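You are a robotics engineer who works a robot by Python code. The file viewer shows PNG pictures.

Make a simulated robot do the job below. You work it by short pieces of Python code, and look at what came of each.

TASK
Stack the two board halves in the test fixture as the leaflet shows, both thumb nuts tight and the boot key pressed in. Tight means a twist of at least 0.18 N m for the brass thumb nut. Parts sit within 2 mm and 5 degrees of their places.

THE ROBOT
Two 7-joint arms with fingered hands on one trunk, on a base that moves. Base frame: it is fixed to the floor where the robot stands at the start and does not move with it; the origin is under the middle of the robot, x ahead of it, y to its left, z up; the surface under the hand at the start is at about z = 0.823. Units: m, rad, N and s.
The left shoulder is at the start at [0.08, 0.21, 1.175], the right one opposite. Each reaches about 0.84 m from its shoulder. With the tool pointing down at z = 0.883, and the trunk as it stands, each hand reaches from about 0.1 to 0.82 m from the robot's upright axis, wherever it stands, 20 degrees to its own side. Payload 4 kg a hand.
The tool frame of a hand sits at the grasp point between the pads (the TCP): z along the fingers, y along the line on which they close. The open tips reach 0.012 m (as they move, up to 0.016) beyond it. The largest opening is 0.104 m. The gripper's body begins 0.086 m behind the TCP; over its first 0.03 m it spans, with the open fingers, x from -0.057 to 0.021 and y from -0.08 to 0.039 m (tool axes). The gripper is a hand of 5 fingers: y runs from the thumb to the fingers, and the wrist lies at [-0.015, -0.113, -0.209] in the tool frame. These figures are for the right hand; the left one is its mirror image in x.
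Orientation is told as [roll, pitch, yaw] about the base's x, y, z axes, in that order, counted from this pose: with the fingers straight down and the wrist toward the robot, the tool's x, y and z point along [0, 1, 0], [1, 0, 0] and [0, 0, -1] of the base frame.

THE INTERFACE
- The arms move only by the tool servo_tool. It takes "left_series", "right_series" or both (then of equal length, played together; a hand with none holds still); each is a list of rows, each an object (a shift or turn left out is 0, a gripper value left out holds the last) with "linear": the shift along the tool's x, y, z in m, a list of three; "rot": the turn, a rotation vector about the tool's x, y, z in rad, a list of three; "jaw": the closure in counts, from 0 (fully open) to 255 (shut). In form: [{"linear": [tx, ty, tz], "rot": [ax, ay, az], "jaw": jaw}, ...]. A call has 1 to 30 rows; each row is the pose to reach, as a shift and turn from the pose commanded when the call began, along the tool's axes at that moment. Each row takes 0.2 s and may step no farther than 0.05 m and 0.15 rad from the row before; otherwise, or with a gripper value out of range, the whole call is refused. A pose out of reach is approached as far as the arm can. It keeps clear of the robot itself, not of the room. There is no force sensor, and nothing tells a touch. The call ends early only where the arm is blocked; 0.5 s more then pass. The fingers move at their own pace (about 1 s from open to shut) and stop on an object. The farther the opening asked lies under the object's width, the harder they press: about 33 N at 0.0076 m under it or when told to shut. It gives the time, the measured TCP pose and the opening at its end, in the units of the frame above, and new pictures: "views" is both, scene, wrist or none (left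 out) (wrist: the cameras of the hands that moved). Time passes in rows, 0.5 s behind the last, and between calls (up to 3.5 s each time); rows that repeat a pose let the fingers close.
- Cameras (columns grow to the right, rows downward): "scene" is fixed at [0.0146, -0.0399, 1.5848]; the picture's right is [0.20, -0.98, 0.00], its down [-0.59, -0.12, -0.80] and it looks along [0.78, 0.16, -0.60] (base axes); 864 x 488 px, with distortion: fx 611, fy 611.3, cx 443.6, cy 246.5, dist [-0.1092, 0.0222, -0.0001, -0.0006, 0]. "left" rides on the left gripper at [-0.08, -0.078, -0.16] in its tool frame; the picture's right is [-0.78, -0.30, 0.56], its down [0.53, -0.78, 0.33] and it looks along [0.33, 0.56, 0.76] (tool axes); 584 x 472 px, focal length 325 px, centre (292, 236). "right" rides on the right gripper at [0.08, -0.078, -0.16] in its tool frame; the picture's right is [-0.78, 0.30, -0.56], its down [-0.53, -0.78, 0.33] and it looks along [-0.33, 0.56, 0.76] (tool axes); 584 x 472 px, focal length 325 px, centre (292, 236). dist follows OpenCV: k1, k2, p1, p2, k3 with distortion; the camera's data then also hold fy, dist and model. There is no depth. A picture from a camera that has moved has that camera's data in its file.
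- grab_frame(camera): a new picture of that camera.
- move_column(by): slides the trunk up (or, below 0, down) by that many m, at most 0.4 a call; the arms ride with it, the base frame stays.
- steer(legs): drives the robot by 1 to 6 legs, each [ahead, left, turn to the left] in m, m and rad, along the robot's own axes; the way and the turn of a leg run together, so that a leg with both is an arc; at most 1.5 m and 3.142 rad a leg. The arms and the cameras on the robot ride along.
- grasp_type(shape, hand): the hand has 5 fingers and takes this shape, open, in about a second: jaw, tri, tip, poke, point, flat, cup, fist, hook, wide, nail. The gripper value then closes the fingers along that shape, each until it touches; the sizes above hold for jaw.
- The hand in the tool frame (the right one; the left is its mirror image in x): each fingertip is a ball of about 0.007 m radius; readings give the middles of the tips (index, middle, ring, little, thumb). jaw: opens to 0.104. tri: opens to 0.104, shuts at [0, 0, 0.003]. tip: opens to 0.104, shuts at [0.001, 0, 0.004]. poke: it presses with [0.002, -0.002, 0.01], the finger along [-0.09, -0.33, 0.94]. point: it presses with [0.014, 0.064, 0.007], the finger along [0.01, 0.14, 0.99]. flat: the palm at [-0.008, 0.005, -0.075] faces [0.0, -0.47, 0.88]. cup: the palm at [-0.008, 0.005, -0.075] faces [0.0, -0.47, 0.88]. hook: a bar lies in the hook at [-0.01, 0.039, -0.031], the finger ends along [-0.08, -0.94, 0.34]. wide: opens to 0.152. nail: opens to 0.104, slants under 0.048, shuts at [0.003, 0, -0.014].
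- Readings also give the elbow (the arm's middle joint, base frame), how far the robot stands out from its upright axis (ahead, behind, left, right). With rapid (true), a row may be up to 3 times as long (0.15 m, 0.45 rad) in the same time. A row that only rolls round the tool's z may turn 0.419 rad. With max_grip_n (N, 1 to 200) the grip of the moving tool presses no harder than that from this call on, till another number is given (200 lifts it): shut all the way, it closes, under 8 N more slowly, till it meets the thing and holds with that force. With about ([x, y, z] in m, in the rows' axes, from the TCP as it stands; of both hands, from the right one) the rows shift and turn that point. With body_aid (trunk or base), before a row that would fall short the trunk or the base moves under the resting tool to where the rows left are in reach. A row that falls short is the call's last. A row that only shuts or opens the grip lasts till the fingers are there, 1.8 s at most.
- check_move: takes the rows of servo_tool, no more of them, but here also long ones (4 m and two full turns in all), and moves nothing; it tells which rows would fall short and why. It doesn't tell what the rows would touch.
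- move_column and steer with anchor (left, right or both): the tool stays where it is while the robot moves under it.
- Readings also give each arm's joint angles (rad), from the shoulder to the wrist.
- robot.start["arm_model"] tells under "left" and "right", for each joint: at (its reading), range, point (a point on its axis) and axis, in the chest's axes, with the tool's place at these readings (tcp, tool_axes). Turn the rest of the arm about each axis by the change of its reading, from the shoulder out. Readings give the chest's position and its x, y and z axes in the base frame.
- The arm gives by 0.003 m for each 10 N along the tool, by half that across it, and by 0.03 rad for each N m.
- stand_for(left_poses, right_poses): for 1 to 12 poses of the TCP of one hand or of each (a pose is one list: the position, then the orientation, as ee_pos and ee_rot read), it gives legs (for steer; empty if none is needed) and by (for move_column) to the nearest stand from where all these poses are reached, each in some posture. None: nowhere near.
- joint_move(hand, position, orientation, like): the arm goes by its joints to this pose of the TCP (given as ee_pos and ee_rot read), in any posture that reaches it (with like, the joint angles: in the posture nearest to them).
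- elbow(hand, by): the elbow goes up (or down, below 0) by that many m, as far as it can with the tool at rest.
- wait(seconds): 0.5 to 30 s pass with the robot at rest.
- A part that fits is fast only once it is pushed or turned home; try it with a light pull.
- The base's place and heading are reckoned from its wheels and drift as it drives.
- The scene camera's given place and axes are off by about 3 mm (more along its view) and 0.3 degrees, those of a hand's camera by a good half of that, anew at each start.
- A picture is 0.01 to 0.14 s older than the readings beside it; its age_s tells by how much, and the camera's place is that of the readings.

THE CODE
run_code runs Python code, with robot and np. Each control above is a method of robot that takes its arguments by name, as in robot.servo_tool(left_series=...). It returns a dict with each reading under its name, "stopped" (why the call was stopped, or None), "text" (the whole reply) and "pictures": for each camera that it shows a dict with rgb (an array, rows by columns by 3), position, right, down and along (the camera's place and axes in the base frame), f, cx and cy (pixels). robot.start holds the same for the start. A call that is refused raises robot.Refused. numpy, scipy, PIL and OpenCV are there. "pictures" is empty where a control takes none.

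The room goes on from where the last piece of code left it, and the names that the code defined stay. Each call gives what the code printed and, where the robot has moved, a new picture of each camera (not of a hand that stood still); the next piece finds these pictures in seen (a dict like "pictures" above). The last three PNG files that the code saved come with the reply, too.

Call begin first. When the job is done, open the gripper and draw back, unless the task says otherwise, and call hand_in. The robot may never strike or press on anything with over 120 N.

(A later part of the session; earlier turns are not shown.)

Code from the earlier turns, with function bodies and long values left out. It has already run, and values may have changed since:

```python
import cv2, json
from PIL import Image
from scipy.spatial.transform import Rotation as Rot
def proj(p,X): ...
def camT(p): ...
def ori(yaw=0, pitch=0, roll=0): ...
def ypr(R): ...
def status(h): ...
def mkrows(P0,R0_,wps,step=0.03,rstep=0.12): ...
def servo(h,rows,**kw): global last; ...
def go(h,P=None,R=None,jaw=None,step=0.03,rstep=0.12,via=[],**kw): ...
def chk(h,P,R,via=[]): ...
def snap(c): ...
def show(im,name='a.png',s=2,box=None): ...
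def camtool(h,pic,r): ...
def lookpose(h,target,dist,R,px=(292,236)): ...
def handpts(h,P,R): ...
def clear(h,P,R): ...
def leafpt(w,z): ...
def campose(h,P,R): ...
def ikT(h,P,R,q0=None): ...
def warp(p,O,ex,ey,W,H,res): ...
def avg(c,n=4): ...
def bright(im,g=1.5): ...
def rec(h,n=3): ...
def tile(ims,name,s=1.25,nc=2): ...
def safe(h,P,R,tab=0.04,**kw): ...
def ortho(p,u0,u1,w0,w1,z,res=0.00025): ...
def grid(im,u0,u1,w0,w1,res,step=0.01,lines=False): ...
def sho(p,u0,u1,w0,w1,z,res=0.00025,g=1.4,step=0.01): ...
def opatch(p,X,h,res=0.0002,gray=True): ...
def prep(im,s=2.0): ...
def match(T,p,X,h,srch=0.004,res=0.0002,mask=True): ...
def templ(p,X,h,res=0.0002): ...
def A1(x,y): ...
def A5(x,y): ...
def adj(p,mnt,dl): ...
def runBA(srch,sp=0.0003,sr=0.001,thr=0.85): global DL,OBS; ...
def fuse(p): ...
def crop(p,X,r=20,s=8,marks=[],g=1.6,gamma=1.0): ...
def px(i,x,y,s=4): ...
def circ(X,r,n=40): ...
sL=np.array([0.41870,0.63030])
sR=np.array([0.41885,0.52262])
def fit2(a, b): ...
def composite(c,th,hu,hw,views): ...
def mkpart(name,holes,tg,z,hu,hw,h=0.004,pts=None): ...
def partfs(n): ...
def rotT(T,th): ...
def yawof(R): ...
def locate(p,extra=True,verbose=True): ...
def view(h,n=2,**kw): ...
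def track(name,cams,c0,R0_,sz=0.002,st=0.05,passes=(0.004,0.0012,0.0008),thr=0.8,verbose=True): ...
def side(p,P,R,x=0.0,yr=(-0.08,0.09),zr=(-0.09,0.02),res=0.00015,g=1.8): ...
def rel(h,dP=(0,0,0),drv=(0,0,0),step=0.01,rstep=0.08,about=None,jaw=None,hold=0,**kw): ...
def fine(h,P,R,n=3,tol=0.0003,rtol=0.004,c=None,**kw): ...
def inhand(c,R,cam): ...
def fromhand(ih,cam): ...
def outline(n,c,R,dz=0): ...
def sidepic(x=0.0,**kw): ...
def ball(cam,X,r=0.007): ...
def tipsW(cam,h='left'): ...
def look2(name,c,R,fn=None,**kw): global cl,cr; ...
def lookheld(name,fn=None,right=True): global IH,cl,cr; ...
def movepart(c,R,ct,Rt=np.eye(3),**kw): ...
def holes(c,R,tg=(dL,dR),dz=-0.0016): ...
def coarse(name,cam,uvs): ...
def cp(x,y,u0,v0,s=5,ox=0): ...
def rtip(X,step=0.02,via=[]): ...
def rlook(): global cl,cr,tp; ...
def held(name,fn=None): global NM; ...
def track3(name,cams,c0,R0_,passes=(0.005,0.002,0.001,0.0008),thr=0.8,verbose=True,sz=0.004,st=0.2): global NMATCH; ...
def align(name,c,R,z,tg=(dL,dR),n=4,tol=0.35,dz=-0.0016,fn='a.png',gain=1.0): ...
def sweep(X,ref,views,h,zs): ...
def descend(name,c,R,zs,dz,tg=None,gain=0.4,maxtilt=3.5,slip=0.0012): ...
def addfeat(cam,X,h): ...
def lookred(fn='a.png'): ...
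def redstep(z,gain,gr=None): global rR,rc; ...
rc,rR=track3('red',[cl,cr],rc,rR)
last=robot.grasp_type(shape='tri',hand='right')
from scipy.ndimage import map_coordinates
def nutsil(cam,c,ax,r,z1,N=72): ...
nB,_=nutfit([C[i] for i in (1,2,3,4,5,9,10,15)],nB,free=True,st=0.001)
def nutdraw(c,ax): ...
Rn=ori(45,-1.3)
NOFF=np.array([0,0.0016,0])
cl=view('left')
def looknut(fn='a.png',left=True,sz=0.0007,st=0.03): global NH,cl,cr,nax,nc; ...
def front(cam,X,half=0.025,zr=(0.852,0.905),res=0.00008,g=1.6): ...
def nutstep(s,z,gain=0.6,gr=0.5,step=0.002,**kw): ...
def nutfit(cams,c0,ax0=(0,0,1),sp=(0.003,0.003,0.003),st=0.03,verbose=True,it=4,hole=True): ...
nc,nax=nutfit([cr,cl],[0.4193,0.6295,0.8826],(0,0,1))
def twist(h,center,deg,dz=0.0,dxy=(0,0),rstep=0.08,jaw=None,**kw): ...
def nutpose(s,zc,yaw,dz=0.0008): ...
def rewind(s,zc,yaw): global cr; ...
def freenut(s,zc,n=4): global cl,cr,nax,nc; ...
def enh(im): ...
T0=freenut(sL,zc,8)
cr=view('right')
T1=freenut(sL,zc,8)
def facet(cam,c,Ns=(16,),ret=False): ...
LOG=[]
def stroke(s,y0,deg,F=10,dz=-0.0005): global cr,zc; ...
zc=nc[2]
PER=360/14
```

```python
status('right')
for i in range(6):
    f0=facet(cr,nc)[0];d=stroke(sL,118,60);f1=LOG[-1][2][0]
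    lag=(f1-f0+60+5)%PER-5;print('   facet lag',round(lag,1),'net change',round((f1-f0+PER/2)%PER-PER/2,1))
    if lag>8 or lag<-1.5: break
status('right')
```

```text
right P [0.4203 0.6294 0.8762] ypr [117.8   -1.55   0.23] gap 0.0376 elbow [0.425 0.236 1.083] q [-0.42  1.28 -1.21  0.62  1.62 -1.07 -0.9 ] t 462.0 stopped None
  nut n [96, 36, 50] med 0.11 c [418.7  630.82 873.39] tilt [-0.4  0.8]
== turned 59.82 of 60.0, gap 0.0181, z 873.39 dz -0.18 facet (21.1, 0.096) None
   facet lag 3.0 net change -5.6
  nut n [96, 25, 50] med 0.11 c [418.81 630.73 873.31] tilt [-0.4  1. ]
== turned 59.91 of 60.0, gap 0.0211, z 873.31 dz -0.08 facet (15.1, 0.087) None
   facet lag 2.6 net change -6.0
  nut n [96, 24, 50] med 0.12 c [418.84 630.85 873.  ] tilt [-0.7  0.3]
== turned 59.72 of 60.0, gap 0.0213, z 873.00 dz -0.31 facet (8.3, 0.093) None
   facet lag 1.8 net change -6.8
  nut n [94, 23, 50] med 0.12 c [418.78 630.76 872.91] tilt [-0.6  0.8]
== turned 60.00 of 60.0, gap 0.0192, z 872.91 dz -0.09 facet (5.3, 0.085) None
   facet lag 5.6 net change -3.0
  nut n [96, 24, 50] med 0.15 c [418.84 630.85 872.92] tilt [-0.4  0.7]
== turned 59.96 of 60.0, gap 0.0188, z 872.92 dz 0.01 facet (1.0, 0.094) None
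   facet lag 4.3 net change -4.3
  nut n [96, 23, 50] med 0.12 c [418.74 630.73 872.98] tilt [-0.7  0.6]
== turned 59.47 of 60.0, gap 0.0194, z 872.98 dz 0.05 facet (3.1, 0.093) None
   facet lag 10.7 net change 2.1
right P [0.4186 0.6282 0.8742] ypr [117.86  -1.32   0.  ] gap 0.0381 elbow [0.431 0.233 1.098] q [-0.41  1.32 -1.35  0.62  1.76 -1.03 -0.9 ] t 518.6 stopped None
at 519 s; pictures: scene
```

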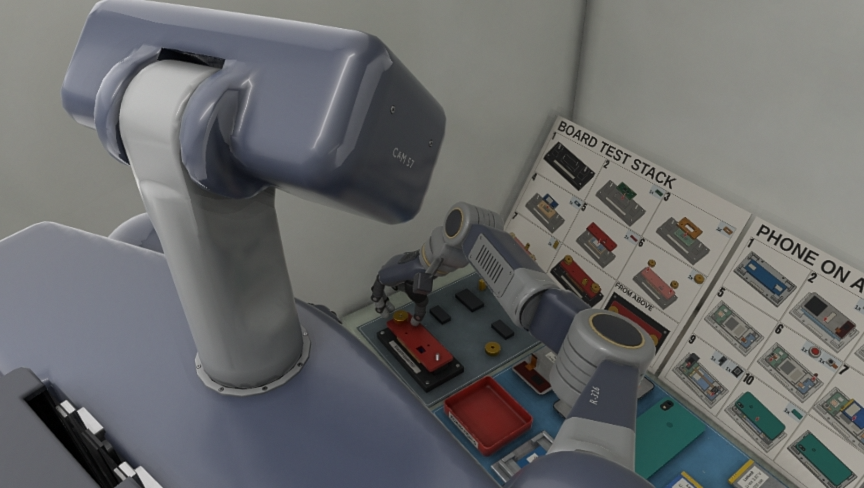

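```python
for i in range(2):
    f0=facet(cr,nc)[0];d=stroke(sL,118,20);f1=LOG[-1][2][0]
    print('   nut turned clockwise by',round((f0-f1+3)%PER-3,1))
track3('red',[cl,cr],rc,rR)
```

```text
nut n [96, 22, 50] med 0.12 c [418.81 630.82 872.75] tilt [-0.4  0.6]
== turned 19.94 of 20.0, gap 0.0201, z 872.75 dz -0.22 facet (3.6, 0.078) None
   nut turned clockwise by -0.5
  nut n [95, 24, 50] med 0.11 c [418.83 630.82 872.9 ] tilt [-0.1  0.8]
== turned 19.83 of 20.0, gap 0.0206, z 872.90 dz 0.15 facet (23.5, 0.11) None
   nut turned clockwise by 5.8
  red n [6, 5] med 0.08 c [418.94 576.95 860.21] rpy [0.01 0.51 0.39] sd [0.08 0.04 0.11] [0.21 0.44 0.17]
at 532 s; pictures: scene
```

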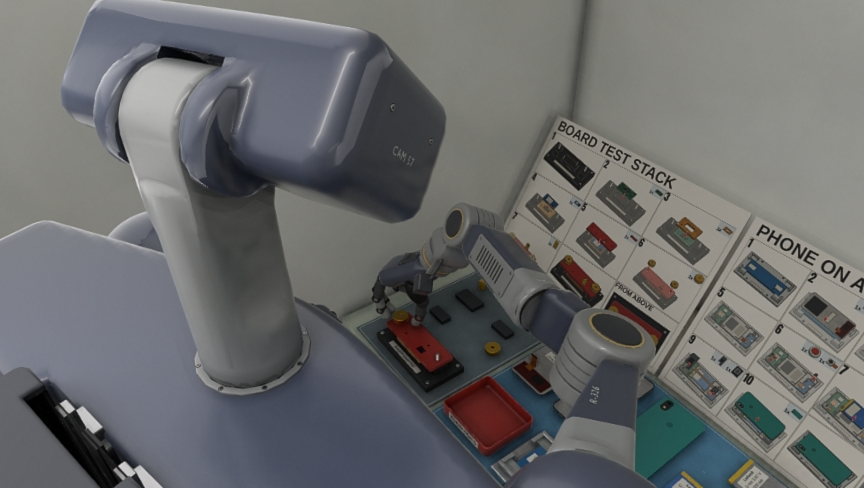

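```python
NL=dict(z=0.8729,f=LOG[-1][2][0])
rel('right',[0,0,0.03],step=0.01)
Pn=np.r_[nB[:2],0]-Rn@NOFF
go('right',[Pn[0],Pn[1],0.89],Rn,via=[([0.48,0.56,0.905],ori(75,-1.3))],step=0.02);status('right')
last=robot.elbow(hand='right',by=-0.05);status('right')
servo('right',[{'jaw':168}]*2,max_grip_n=10)
cr=view('right');nB,_=nutfit([cr],nB,sp=(.003,.003,.0002),st=0.003);Pn=np.r_[nB[:2],0]-Rn@NOFF
cr=fine('right',[Pn[0],Pn[1],0.856],Rn,n=1,c=cr,step=0.01)
cr=fine('right',[Pn[0],Pn[1],0.840],Rn,n=1,c=cr,step=0.004)
cr=fine('right',[Pn[0],Pn[1],0.8366],Rn,n=2,c=cr,step=0.004,tol=0.0008,rtol=0.01)
servo('right',[{'jaw':183}]*2)
servo('right',[{'jaw':230}]*2,max_grip_n=10)
cr=view('right');nc,nax=nutfit([cr],nB,sp=(.003,.003,.0003),st=0.01);print(last['right_finger_gap'])
NH=(cr['Rv'].T@(nc-cr['Pv']),cr['Rv'].T@nax)
rel('right',[0,0,0.012],step=0.004);looknut(left=False)
rel('right',[0,0,0.045],step=0.008);looknut(left=False)
```

```text
right P [0.5208 0.5074 0.8906] ypr [44.98 -1.55 -0.17] gap 0.0381 elbow [0.492 0.117 1.148] q [ 0.04  1.46 -1.72  1.38  0.89 -1.02  1.09] t 535.9 stopped None
right P [0.5208 0.5079 0.8903] ypr [45.15 -1.43 -0.  ] gap 0.0381 elbow [0.487 0.111 1.092] q [ 0.05  1.31 -1.52  1.38  0.76 -1.14  0.96] t 536.9 stopped None
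 loc right n 7 med err 0.16 TCPv [521.1 507.6 890.1] [45.08 -1.51 -0.01] read [520.7 507.9 890.3]
  nut n [96, 36] med 0.11 c [522.04 508.19 836.32] tilt [-0. -0.]
 loc right n 7 med err 0.22 TCPv [521.3 507.9 855.8] [45.08 -1.53  0.02] read [521.2 507.8 855.4]
 loc right n 7 med err 0.20 TCPv [520.3 507.2 840.1] [45.04 -0.97 -0.04] read [520.  507.2 840.3]
 loc right n 7 med err 0.16 TCPv [521.6 506.6 837.2] [45.02 -1.46  0.01] read [521.4 506.1 836.8]
 loc right n 7 med err 0.15 TCPv [521.2 507.  836.4] [45.04 -1.41  0.  ] read [521.  506.7 836.8]
 loc right n 7 med err 0.14 TCPv [521.1 507.1 836.3] [45.04 -1.42  0.02] read [520.8 506.9 836.8]
  nut n [75, 36] med 0.16 c [521.51 507.52 836.38] tilt [-0.2  0.3]
0.018
 loc right n 7 med err 0.15 TCPv [520.1 507.7 848.4] [45.06 -1.44  0.01] read [520.8 507.4 849.3]
  nut n [61, 36] med 0.11 c [520.44 508.04 848.24] tilt [0.7 0.7]
   in hand [0.02 0.53 0.16] [0.  2.4] gap 0.0173 t 545.4
 loc right n 7 med err 0.17 TCPv [522.  507.3 893.2] [45.02 -1.36  0.04] read [521.5 507.6 894. ]
  nut n [62, 36] med 0.12 c [522.44 507.72 892.88] tilt [1.2 0.9]
   in hand [-0.04  0.59  0.32] [-0.2  2.9] gap 0.0173 t 547.0
at 547 s; pictures: scene, right, a.png
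```

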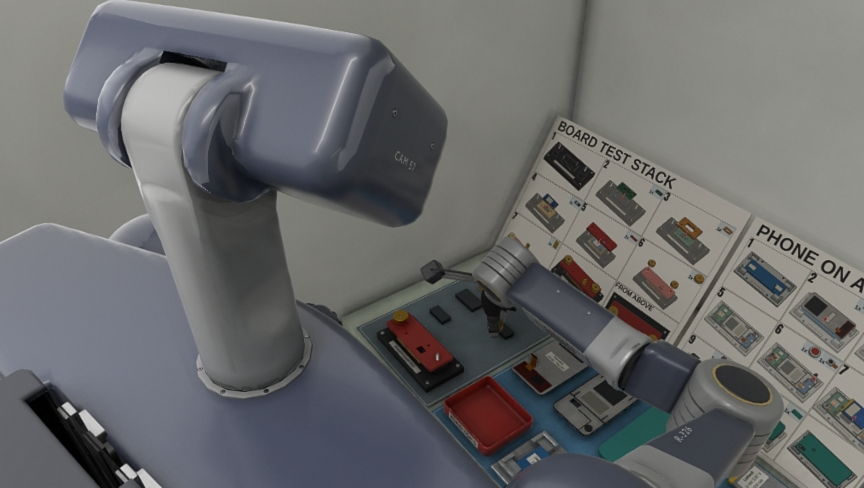

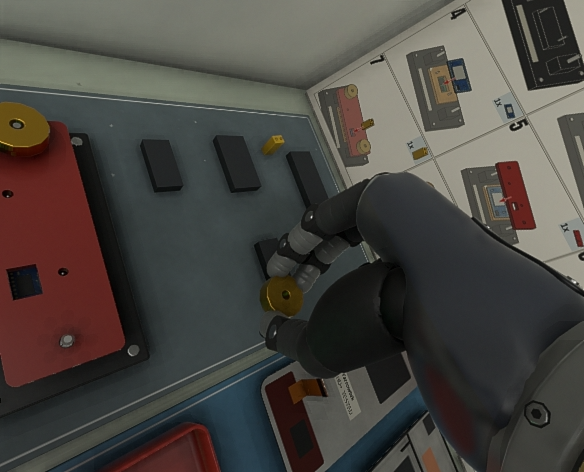

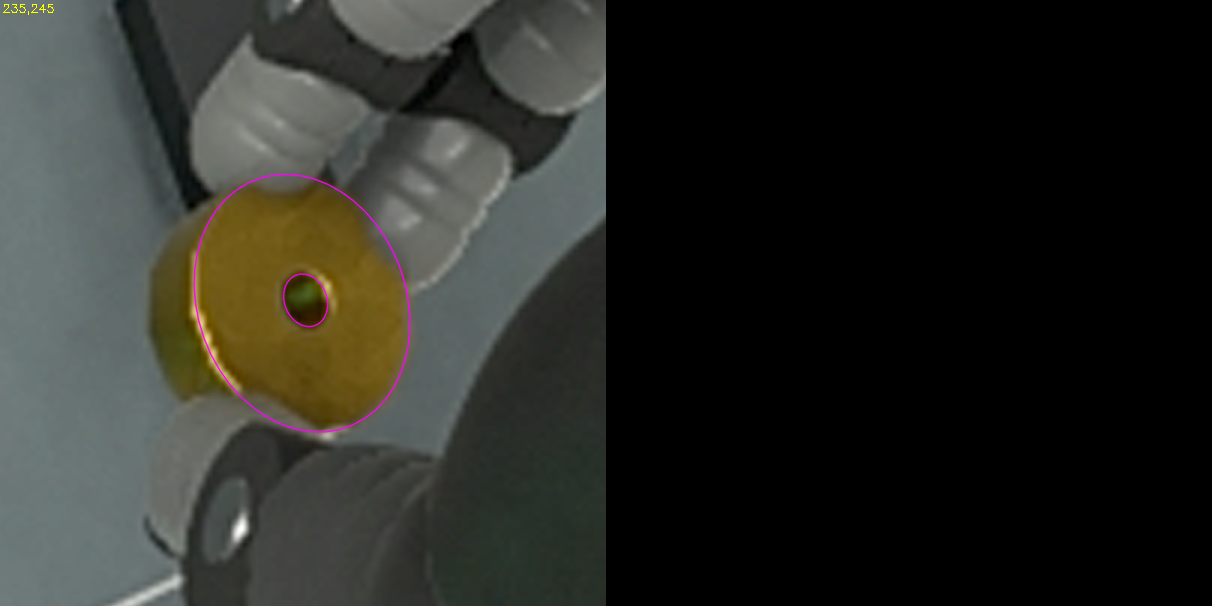

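```python
sR2=sR+[0.00005,0.00015]
Rs=ori(115,-2.5)
go('right',np.r_[sR2,0.894]-Rs@np.r_[NH[0][:2],0],Rs,step=0.012,rstep=0.09);status('right')
looknut()
nutstep(sR2,0.8875,1.0,0.6)
for i in range(4):
    if nutstep(sR2,0.8862,0.6,0.3)<0.0005: break
Image.fromarray(front(cl,sR2)).save('b.png')
```

```text
right P [0.4187 0.5217 0.8928] ypr [115.17  -2.29   0.06] gap 0.0172 elbow [0.476 0.118 1.076] q [ 0.03  1.25 -1.41  1.25  1.59 -1.03 -0.62] t 550.2 stopped None
 loc right n 6 med err 0.17 TCPv [419.1 522.5 892.6] [115.07  -2.38   0.01] read [418.7 521.7 892.8]
  nut n [59, 36, 33] med 0.15 c [418.93 523.31 892.02] tilt [-1.1  0.7]
   in hand [-0.18  0.75  0.63] [0.7 3.4] gap 0.0172 t 550.2
 loc right n 7 med err 0.23 TCPv [417.9 521.3 888.1] [115.1   -2.9    0.45] read [418.4 520.9 887.9]
  nut n [65, 36, 34] med 0.14 c [418.2  521.32 887.78] tilt [-2.  -1.2]
   in hand [-0.32 -0.13  0.26] [2.8 2.7] gap 0.019 t 551.0
   mouth err [-0.31 -1.22]
 loc right n 7 med err 0.21 TCPv [418.3 522.2 885.9] [114.95  -3.03   1.05] read [418.  521.7 886.3]
  nut n [70, 36, 34] med 0.16 c [418.61 522.35 885.63] tilt [-2.1 -1.6]
   in hand [-0.32 -0.03  0.26] [3.6 2.5] gap 0.019 t 551.5
   mouth err [ 0.11 -0.12]
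at 552 s; pictures: scene, right, a.png, b.png
```

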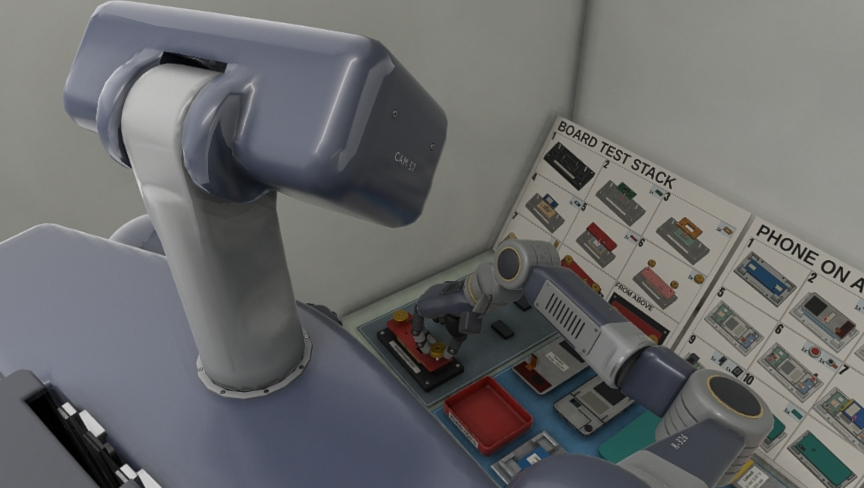

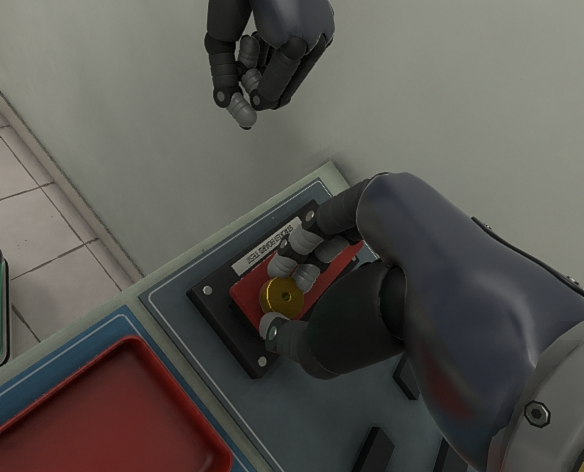

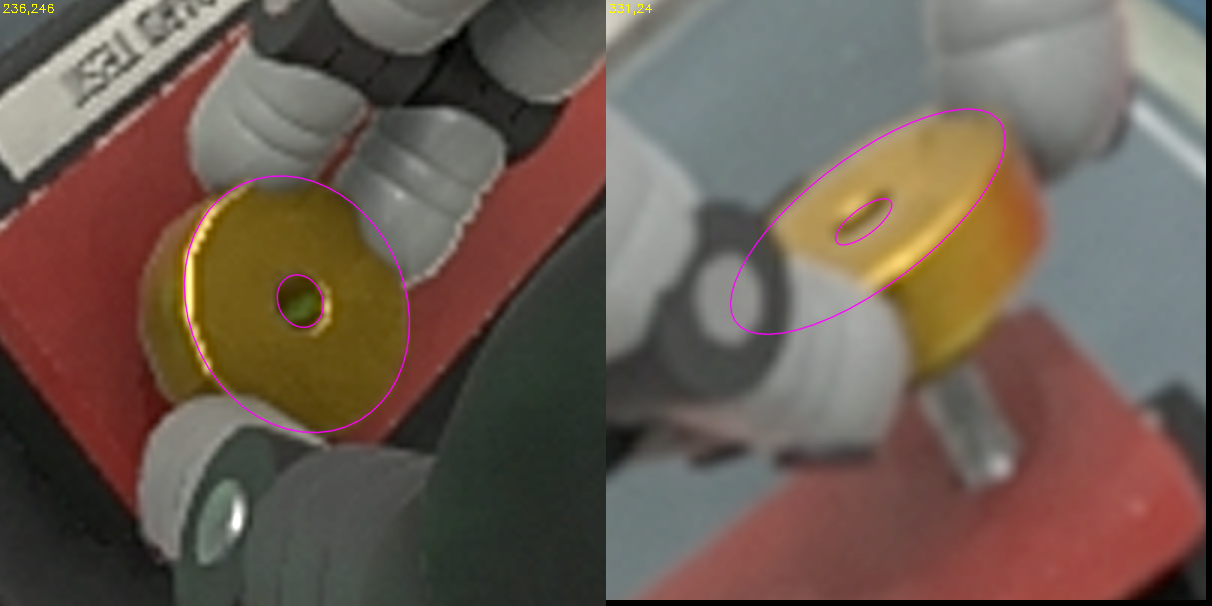

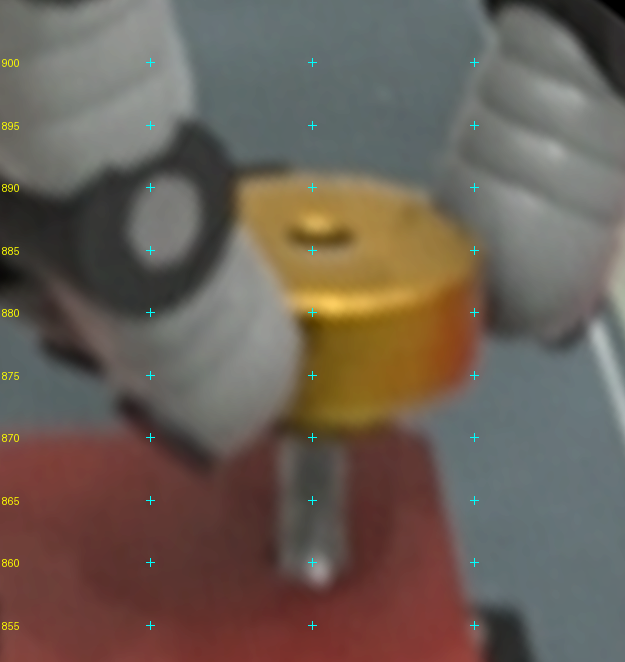

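```python
status('right'); status('left')
print(sR2, nc, nax)
```

```text
right P [0.418  0.5217 0.8863] ypr [115.05  -3.09   0.97] gap 0.019 elbow [0.474 0.119 1.075] q [ 0.03  1.24 -1.42  1.23  1.62 -1.01 -0.64] t 551.5 stopped None
left P [0.2873 0.6231 0.85  ] ypr [  4.3  -14.61  -0.11] gap 0.0 elbow [0.076 0.358 0.893] q [ 1.38 -0.29 -0.32  2.23  0.78 -1.63 -1.12] t 551.5 stopped None
[0.4189 0.5228] [0.4186 0.5223 0.8856] [-0.0363 -0.0279  0.999 ]
at 552 s; pictures: none, as the robot has not moved
```

```python
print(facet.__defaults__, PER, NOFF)
nutstep(sR2,0.8835,0.5,0.3)
nutstep(sR2,0.8815,0.5,0.2)
```

```text
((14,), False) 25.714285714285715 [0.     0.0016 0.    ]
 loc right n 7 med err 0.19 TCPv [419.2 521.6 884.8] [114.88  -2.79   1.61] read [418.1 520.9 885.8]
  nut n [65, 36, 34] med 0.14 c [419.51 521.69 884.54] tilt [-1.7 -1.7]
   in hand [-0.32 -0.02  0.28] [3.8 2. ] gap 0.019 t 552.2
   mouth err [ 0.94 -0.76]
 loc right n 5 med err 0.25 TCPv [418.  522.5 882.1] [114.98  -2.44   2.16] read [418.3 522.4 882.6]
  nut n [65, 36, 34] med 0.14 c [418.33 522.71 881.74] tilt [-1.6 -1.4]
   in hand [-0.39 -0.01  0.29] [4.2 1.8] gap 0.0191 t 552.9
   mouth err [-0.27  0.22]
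at 553 s; pictures: scene, right, a.png
```

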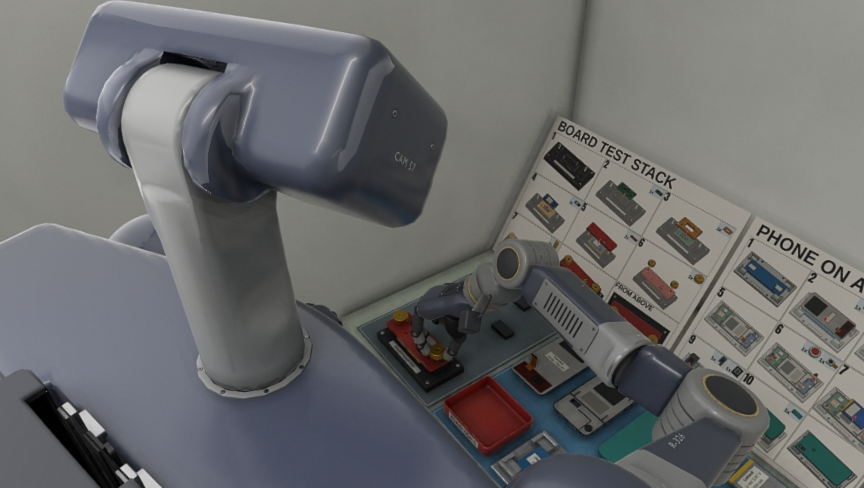

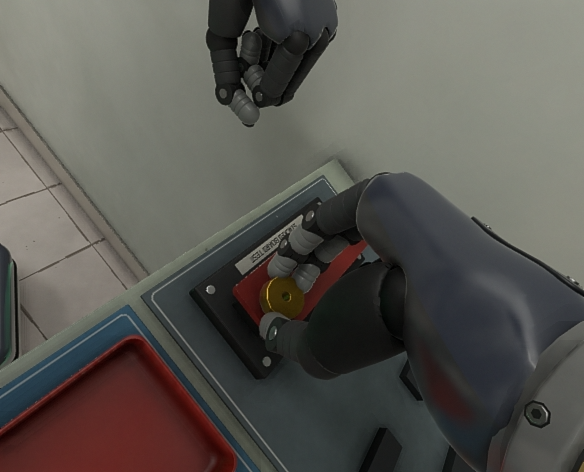

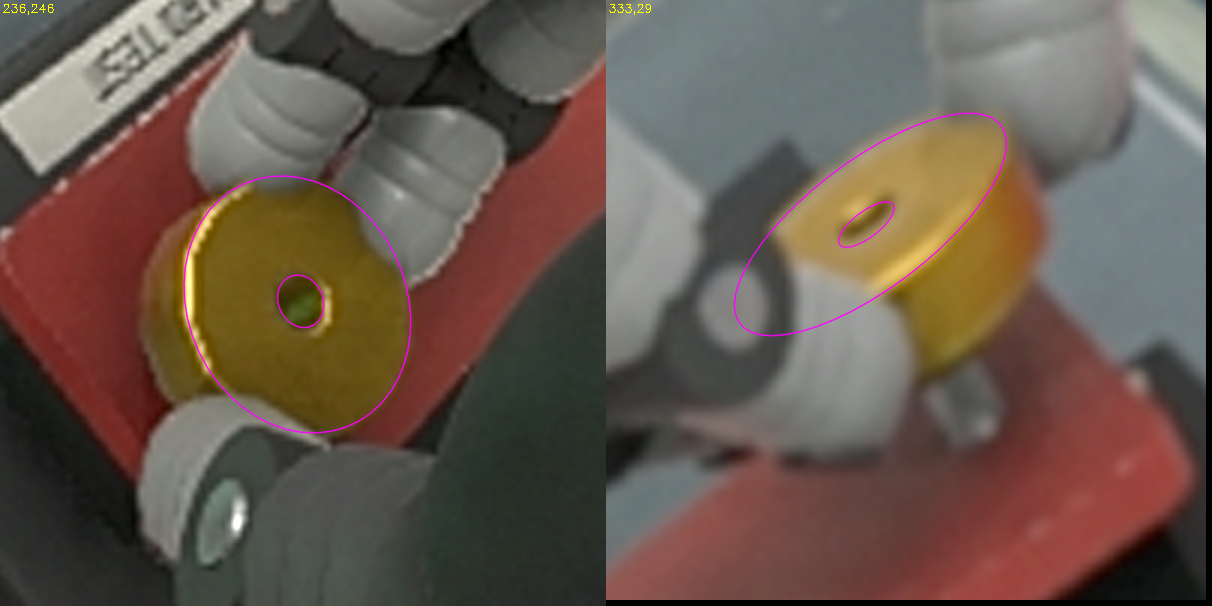

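```python
for z in (0.880,0.8785):
    nutstep(sR2,z,0.4,0.15)
```

```text
loc right n 5 med err 0.24 TCPv [418.  523.1 879.3] [114.88  -2.55   2.64] read [417.8 523.6 879.9]
  nut n [68, 36, 35] med 0.14 c [418.31 522.92 879.35] tilt [-1.6 -1.1]
   in hand [-0.24 -0.26 -0.11] [4.5 2.2] gap 0.0191 t 553.6
   mouth err [-0.29  0.37]
 loc right n 5 med err 0.28 TCPv [417.9 523.  879.3] [114.91  -2.54   2.61] read [417.9 523.5 880. ]
  nut n [67, 36, 35] med 0.16 c [418.31 522.9  879.35] tilt [-1.8 -1.1]
   in hand [-0.29 -0.24 -0.05] [4.7 2.3] gap 0.0191 t 553.8
   mouth err [-0.25  0.35]
at 554 s; pictures: scene, a.png
```

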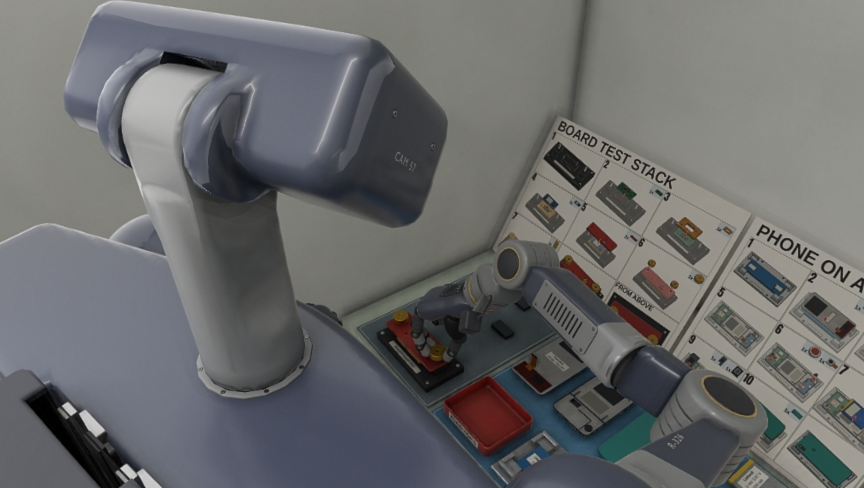

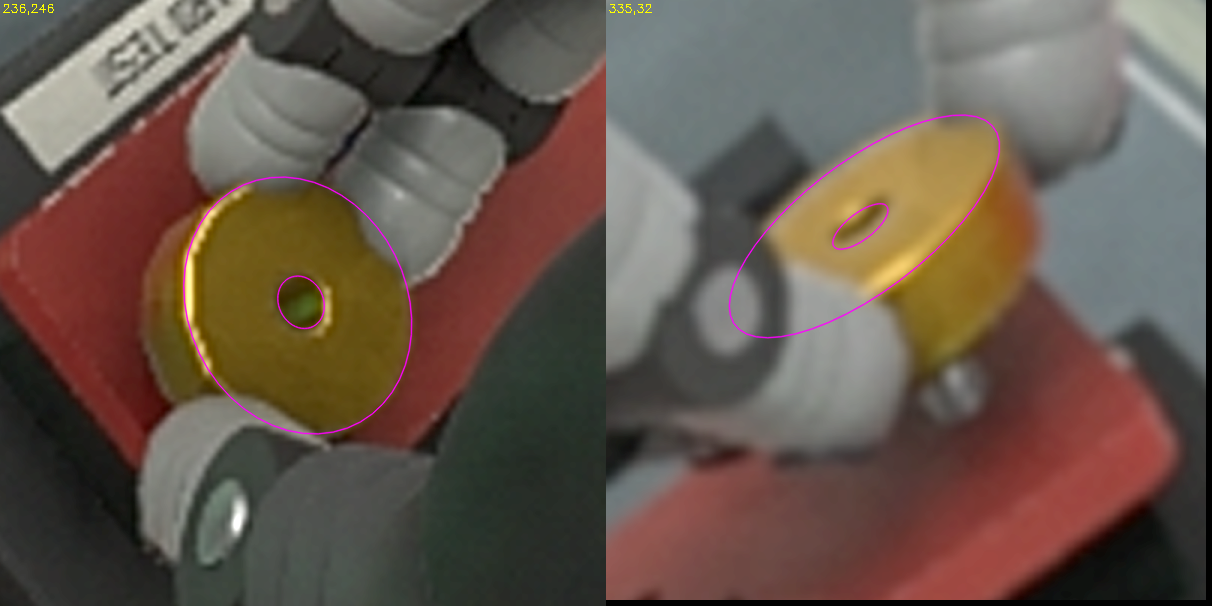

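```python
for z in (0.8772,0.8752):
    nutstep(sR2,z,0.4,0.15)
```

```text
loc right n 5 med err 0.13 TCPv [418.4 522.4 877.5] [114.88  -2.26   3.23] read [418.1 521.5 877.4]
  nut n [67, 36, 34] med 0.15 c [418.92 523.09 877.12] tilt [-0.4  0.4]
   in hand [-0.76  0.37  0.32] [3.4 2.8] gap 0.0187 t 554.4
   mouth err [0.1  0.24]
 loc right n 5 med err 0.21 TCPv [418.5 522.4 875.7] [114.83  -2.3    3.13] read [418.4 522.4 875.4]
  nut n [68, 36, 35] med 0.21 c [418.73 522.9  875.91] tilt [-2.3  0.9]
   in hand [-0.39  0.35 -0.23] [4.8 4.1] gap 0.0187 t 554.9
   mouth err [ 0.26 -0.05]
at 555 s; pictures: scene, right, a.png
```

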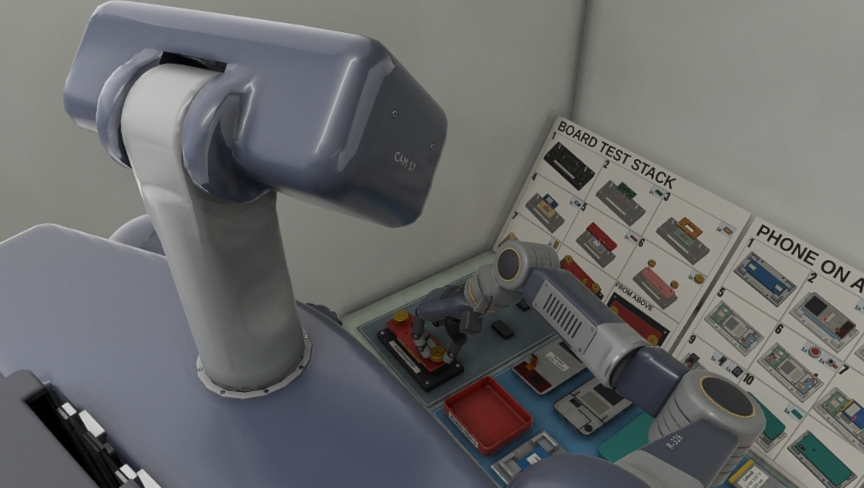

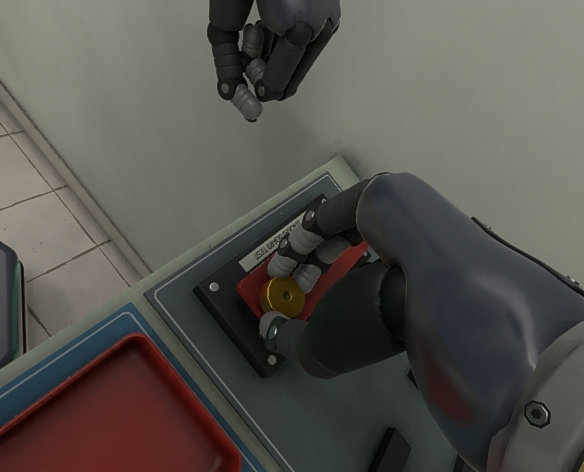

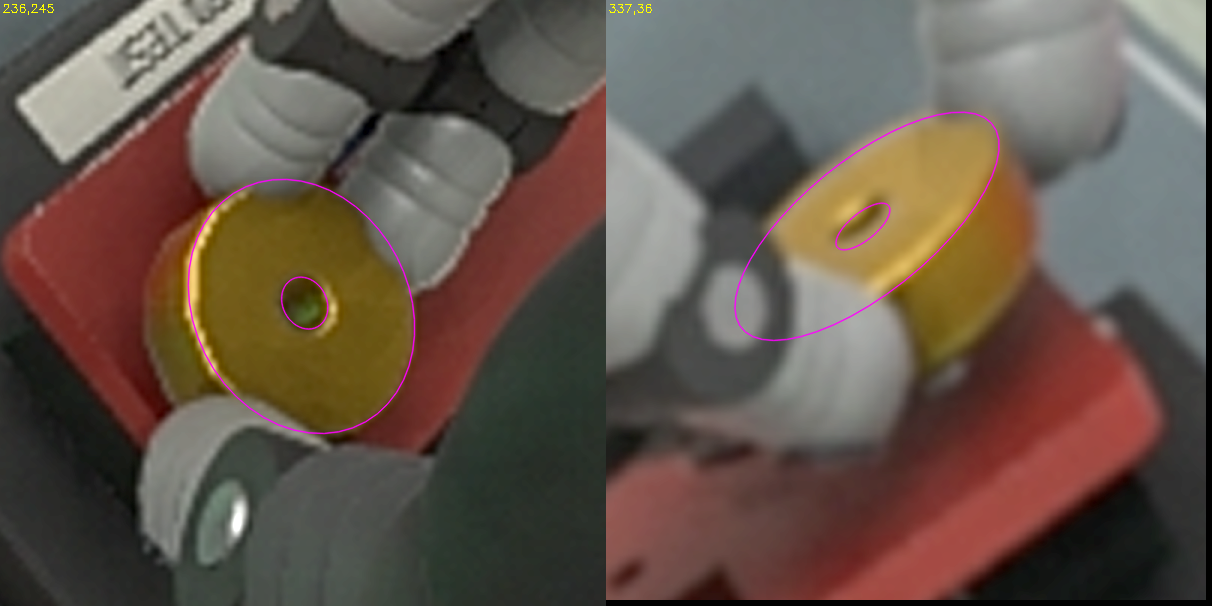

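```python
nutstep(sR2,0.8745,0.2,0.0,fn=None)
twist('right',np.r_[sR2,0]-np.r_[cr['Pv'][:2],0],-85,dz=-0.0001)
looknut(); status('right')
```

```text
loc right n 5 med err 0.23 TCPv [418.6 522.5 875.4] [114.85  -2.35   3.11] read [418.5 522.4 875. ]
  nut n [72, 36, 35] med 0.16 c [418.86 522.87 875.96] tilt [-2.4  0.9]
   in hand [-0.32  0.27 -0.55] [4.8 4.2] gap 0.0187 t 555.4
   mouth err [ 0.41 -0.08]
 loc right n 14 med err 0.21 TCPv [418.7 523.2 875.7] [29.7  -2.22  3.27] read [417.1 523.8 876. ]
  nut n [77, 36, 29] med 0.18 c [419.17 522.65 876.18] tilt [1.2 1.6]
   in hand [-0.71  0.17 -0.49] [4.1 4. ] gap 0.0177 t 559.6
right P [0.4171 0.5238 0.876 ] ypr [29.74 -2.18  3.27] gap 0.0177 elbow [0.451 0.168 1.06 ] q [-0.17  1.18 -1.5   1.51  0.5  -1.47  1.47] t 559.6 stopped None
at 560 s; pictures: scene, right, a.png
```

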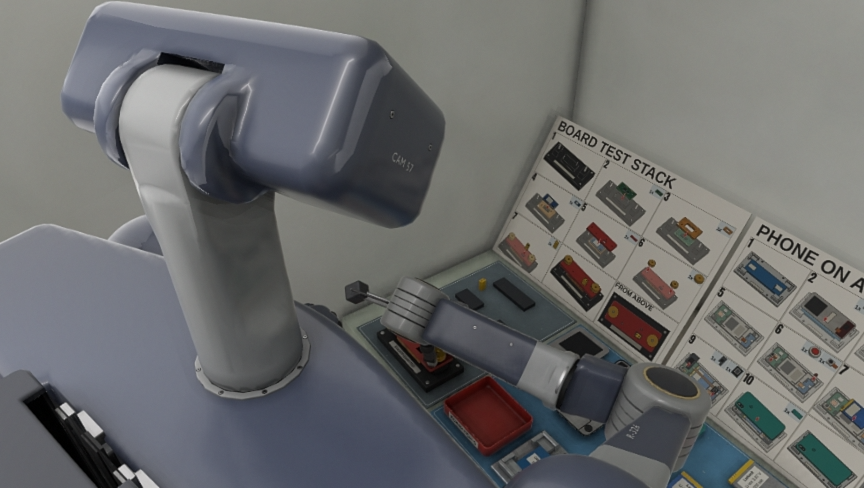

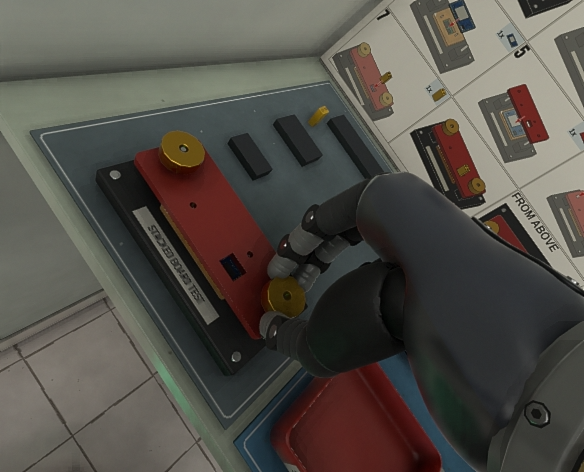

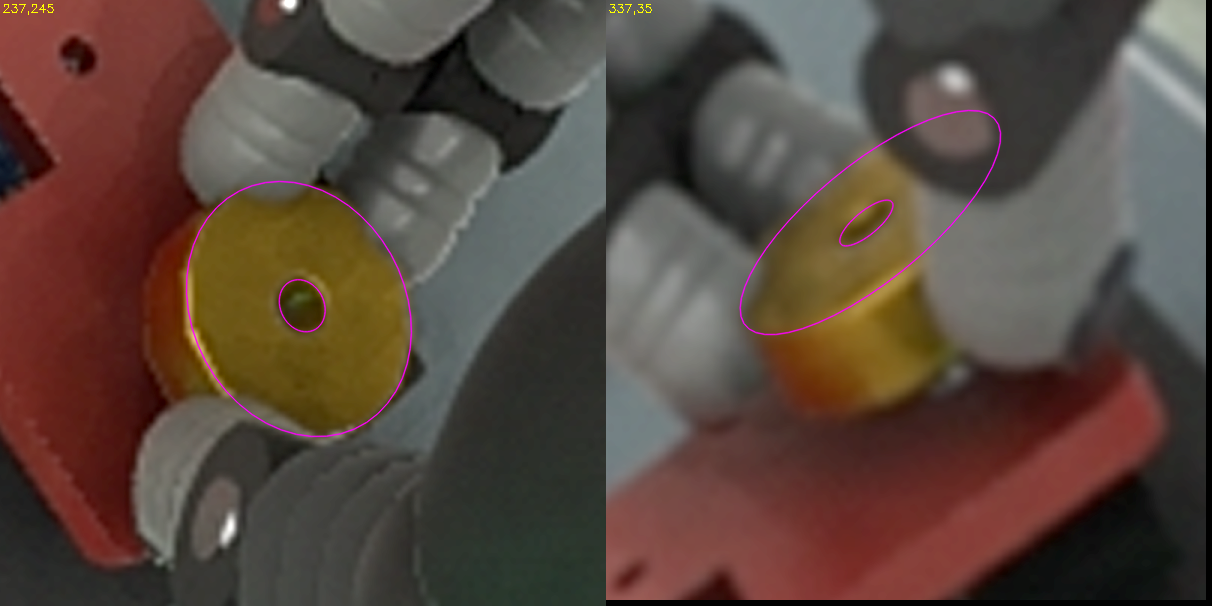

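```python
zc=nc[2]; rewind(sR2,zc,118); im=freenut(sR2,zc); zc=nc[2]; print(facet(cr,nc))
tile([crop(cr,nc,50,6,nutdraw(nc,nax),gamma=.8),crop(cl,nc-[0,0,0.008],37,8,nutdraw(nc,nax),gamma=.8)],'a.png',1); status('right')
```

```text
nut n [82, 36, 49] med 0.12 c [418.95 522.82 876.38] tilt [-0.  -0.3]
(5.2, 0.096)
right P [0.4181 0.5214 0.8765] ypr [118.32  -1.49   0.06] gap 0.0378 elbow [0.477 0.121 1.08 ] q [ 0.01  1.26 -1.46  1.2   1.66 -1.01 -0.72] t 564.7 stopped None
at 565 s; pictures: scene, right, a.png
```

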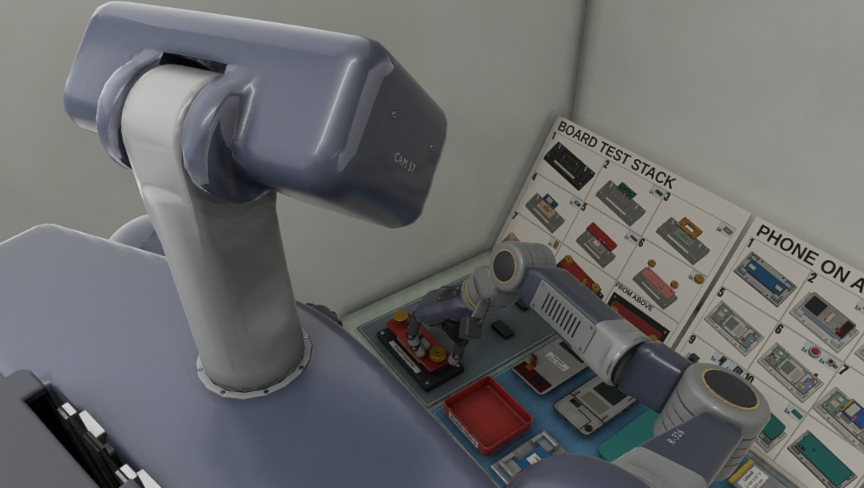

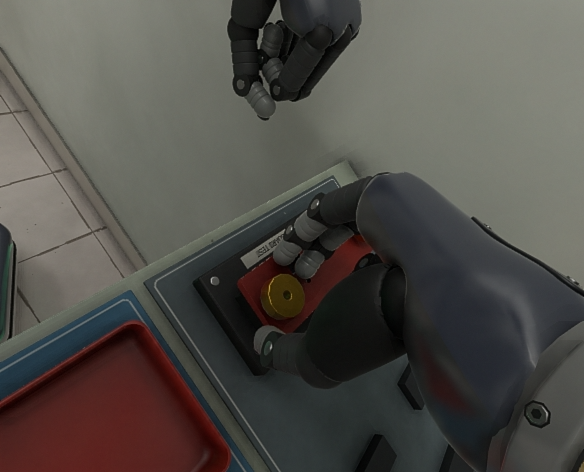

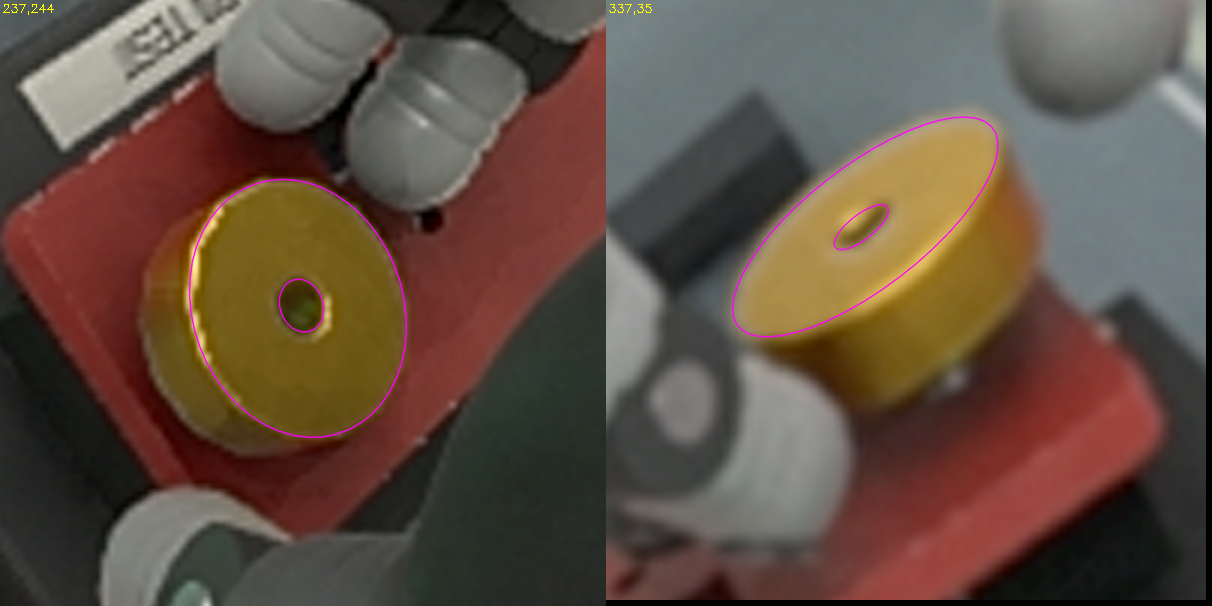

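```python
LOGL=list(LOG); LOG=[]
for i in range(3):
    stroke(sR2,118,85)
tile([crop(cr,nc,50,6,nutdraw(nc,nax),gamma=.8),crop(cl,nc-[0,0,0.008],37,8,nutdraw(nc,nax),gamma=.8)],'a.png',1); status('right')
print(LOGL)
```

```text
nut n [81, 36, 49] med 0.12 c [418.97 522.82 875.98] tilt [-0.  -0.3]
== turned 85.06 of 85.0, gap 0.0194, z 875.98 dz -0.39 facet (25.6, 0.103) None
  nut n [79, 36, 49] med 0.16 c [418.98 522.8  875.88] tilt [-0.1 -0.3]
== turned 84.48 of 85.0, gap 0.0179, z 875.88 dz -0.10 facet (20.4, 0.093) None
  nut n [83, 36, 49] med 0.15 c [418.8  522.77 875.85] tilt [ 0.  -0.4]
== turned 84.67 of 85.0, gap 0.0196, z 875.85 dz -0.03 facet (14.7, 0.094) None
right P [0.4193 0.5224 0.8776] ypr [117.86  -1.55   0.  ] gap 0.0387 elbow [0.479 0.119 1.095] q [ 0.02  1.3  -1.53  1.2   1.72 -0.96 -0.72] t 598.5 stopped None
[(np.float64(84.82475427430278), np.float64(0.8755356452744673), (11.2, 0.02)), (np.float64(84.90819495164602), np.float64(0.8752965985674501), (7.9, 0.013)), (np.float64(84.77527503516066), np.float64(0.875100965622465), (21.9, 0.019)), (np.float64(84.69638501662023), np.float64(0.8748660459419934), (19.2, 0.024)), (np.float64(84.99454658648636), np.float64(0.8747287324571599), (2.1, 0.006)), (np.float64(84.9617976329099), np.float64(0.874573853845735), (0.9, 0.1)), (np.float64(85.23578192005104), np.float64(0.8743299806708876), (24.9, 0.109)), (np.float64(84.76890803883495), np.float64(0.8741615620603131), (21.9, 0.095)), (np.float64(85.31440434387731), np.float64(0.8739929817606608), (16.1, 0.098)), (np.float64(84.83078823572032), np.float64(0.8738789779539223), (12.7, 0.087)), (np.float64(85.12406043012166), np.float64(0.8736367538609614), (6.2, 0.091)), (np.float64(85.05536001570972), np.float64(0.8735680834476334), (1.0, 0.097)), (np.float64(59.821697228128244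), np.float64(0.8733902851282159), (21.1, 0.096)), (np.float64(59.91079213997365), np.float64(0.8733081438205836), (15.1, 0.087)), (np.float64(59.72207276912883), np.float64(0.873001699173321), (8.3, 0.093)), (np.float64(60.00343740739688), np.float64(0.8729108523243521), (5.3, 0.085)), (np.float64(59.96266725946766), np.float64(0.872922409487769), (1.0, 0.094)), (np.float64(59.47400043995372), np.float64(0.872976542755888), (3.1, 0.093)), (np.float64(19.94136899684122), np.float64(0.8727525763513331), (3.6, 0.078)), (np.float64(19.829970724884234), np.float64(0.8729023435922614), (23.5, 0.11))]
at 598 s; pictures: scene, a.png
```

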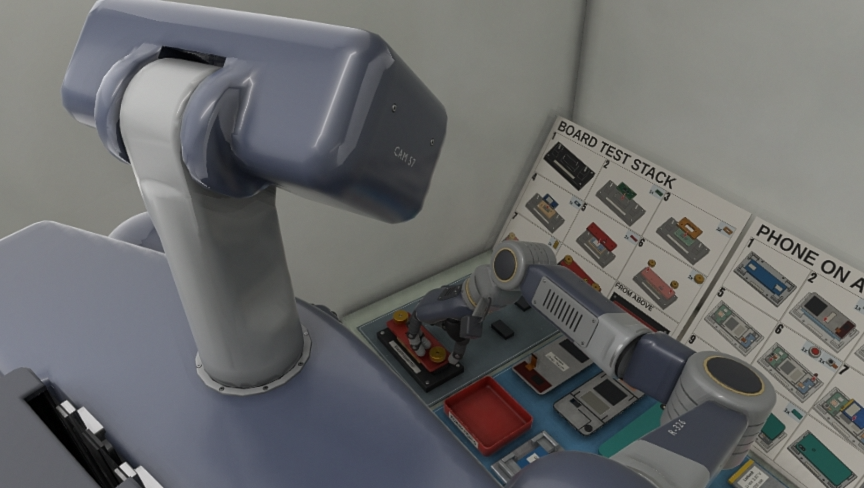

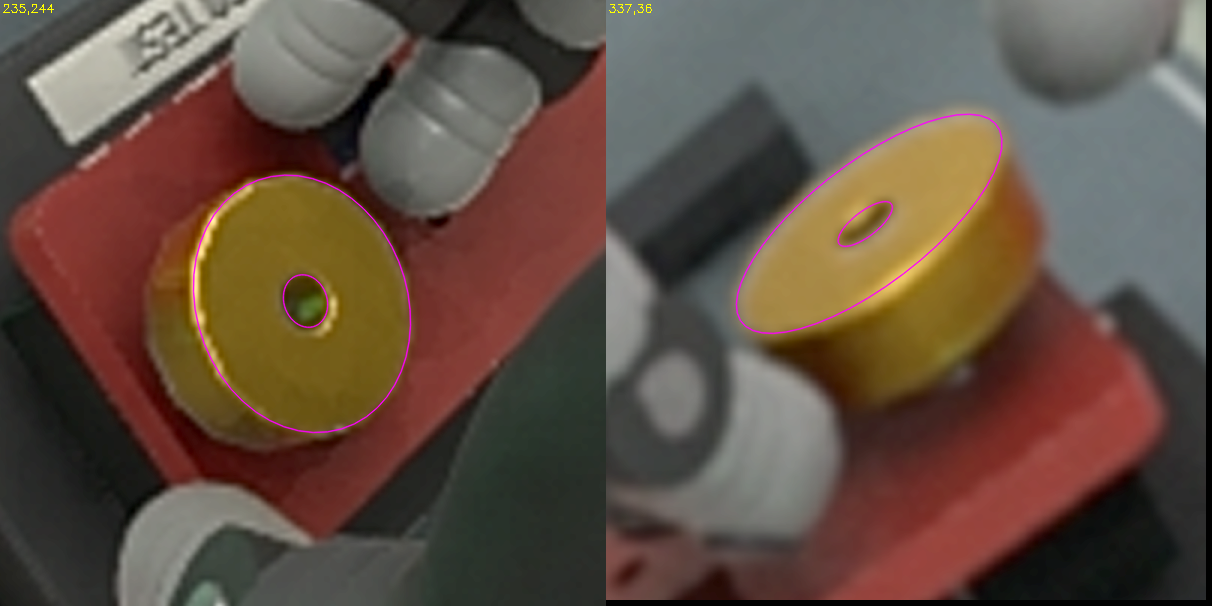

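```python
last=robot.elbow(hand='right',by=-0.04); status('right')
rewind(sR2,zc,118)
for i in range(4):
    stroke(sR2,118,85)
tile([crop(cr,nc,50,6,nutdraw(nc,nax),gamma=.8),crop(cl,nc-[0,0,0.008],37,8,nutdraw(nc,nax),gamma=.8)],'a.png',1); status('right')
```

```text
right P [0.4198 0.5221 0.8775] ypr [117.74  -1.55   0.  ] gap 0.0387 elbow [0.467 0.122 1.055] q [ 0.    1.18 -1.33  1.21  1.54 -1.1  -0.7 ] t 599.5 stopped None
  nut n [83, 36, 49] med 0.12 c [418.81 522.67 875.65] tilt [-0.2 -0.3]
== turned 84.65 of 85.0, gap 0.0193, z 875.65 dz -0.20 facet (12.1, 0.091) None
  nut n [84, 36, 49] med 0.15 c [418.79 522.81 875.21] tilt [-0.4 -0.1]
== turned 85.03 of 85.0, gap 0.0204, z 875.21 dz -0.44 facet (3.6, 0.093) None
  nut n [80, 36, 49] med 0.16 c [418.84 522.82 875.02] tilt [-0.5 -0.3]
== turned 84.85 of 85.0, gap 0.0182, z 875.02 dz -0.19 facet (1.0, 0.084) None
  nut n [83, 36, 49] med 0.13 c [419.06 522.9  874.9 ] tilt [-0.1 -0.5]
== turned 84.81 of 85.0, gap 0.0185, z 874.90 dz -0.11 facet (21.7, 0.093) None
right P [0.4215 0.5215 0.8767] ypr [117.97  -1.15   0.29] gap 0.0379 elbow [0.472 0.123 1.071] q [ 0.01  1.23 -1.41  1.2   1.61 -1.05 -0.7 ] t 643.4 stopped None
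at 643 s; pictures: scene, a.png
```

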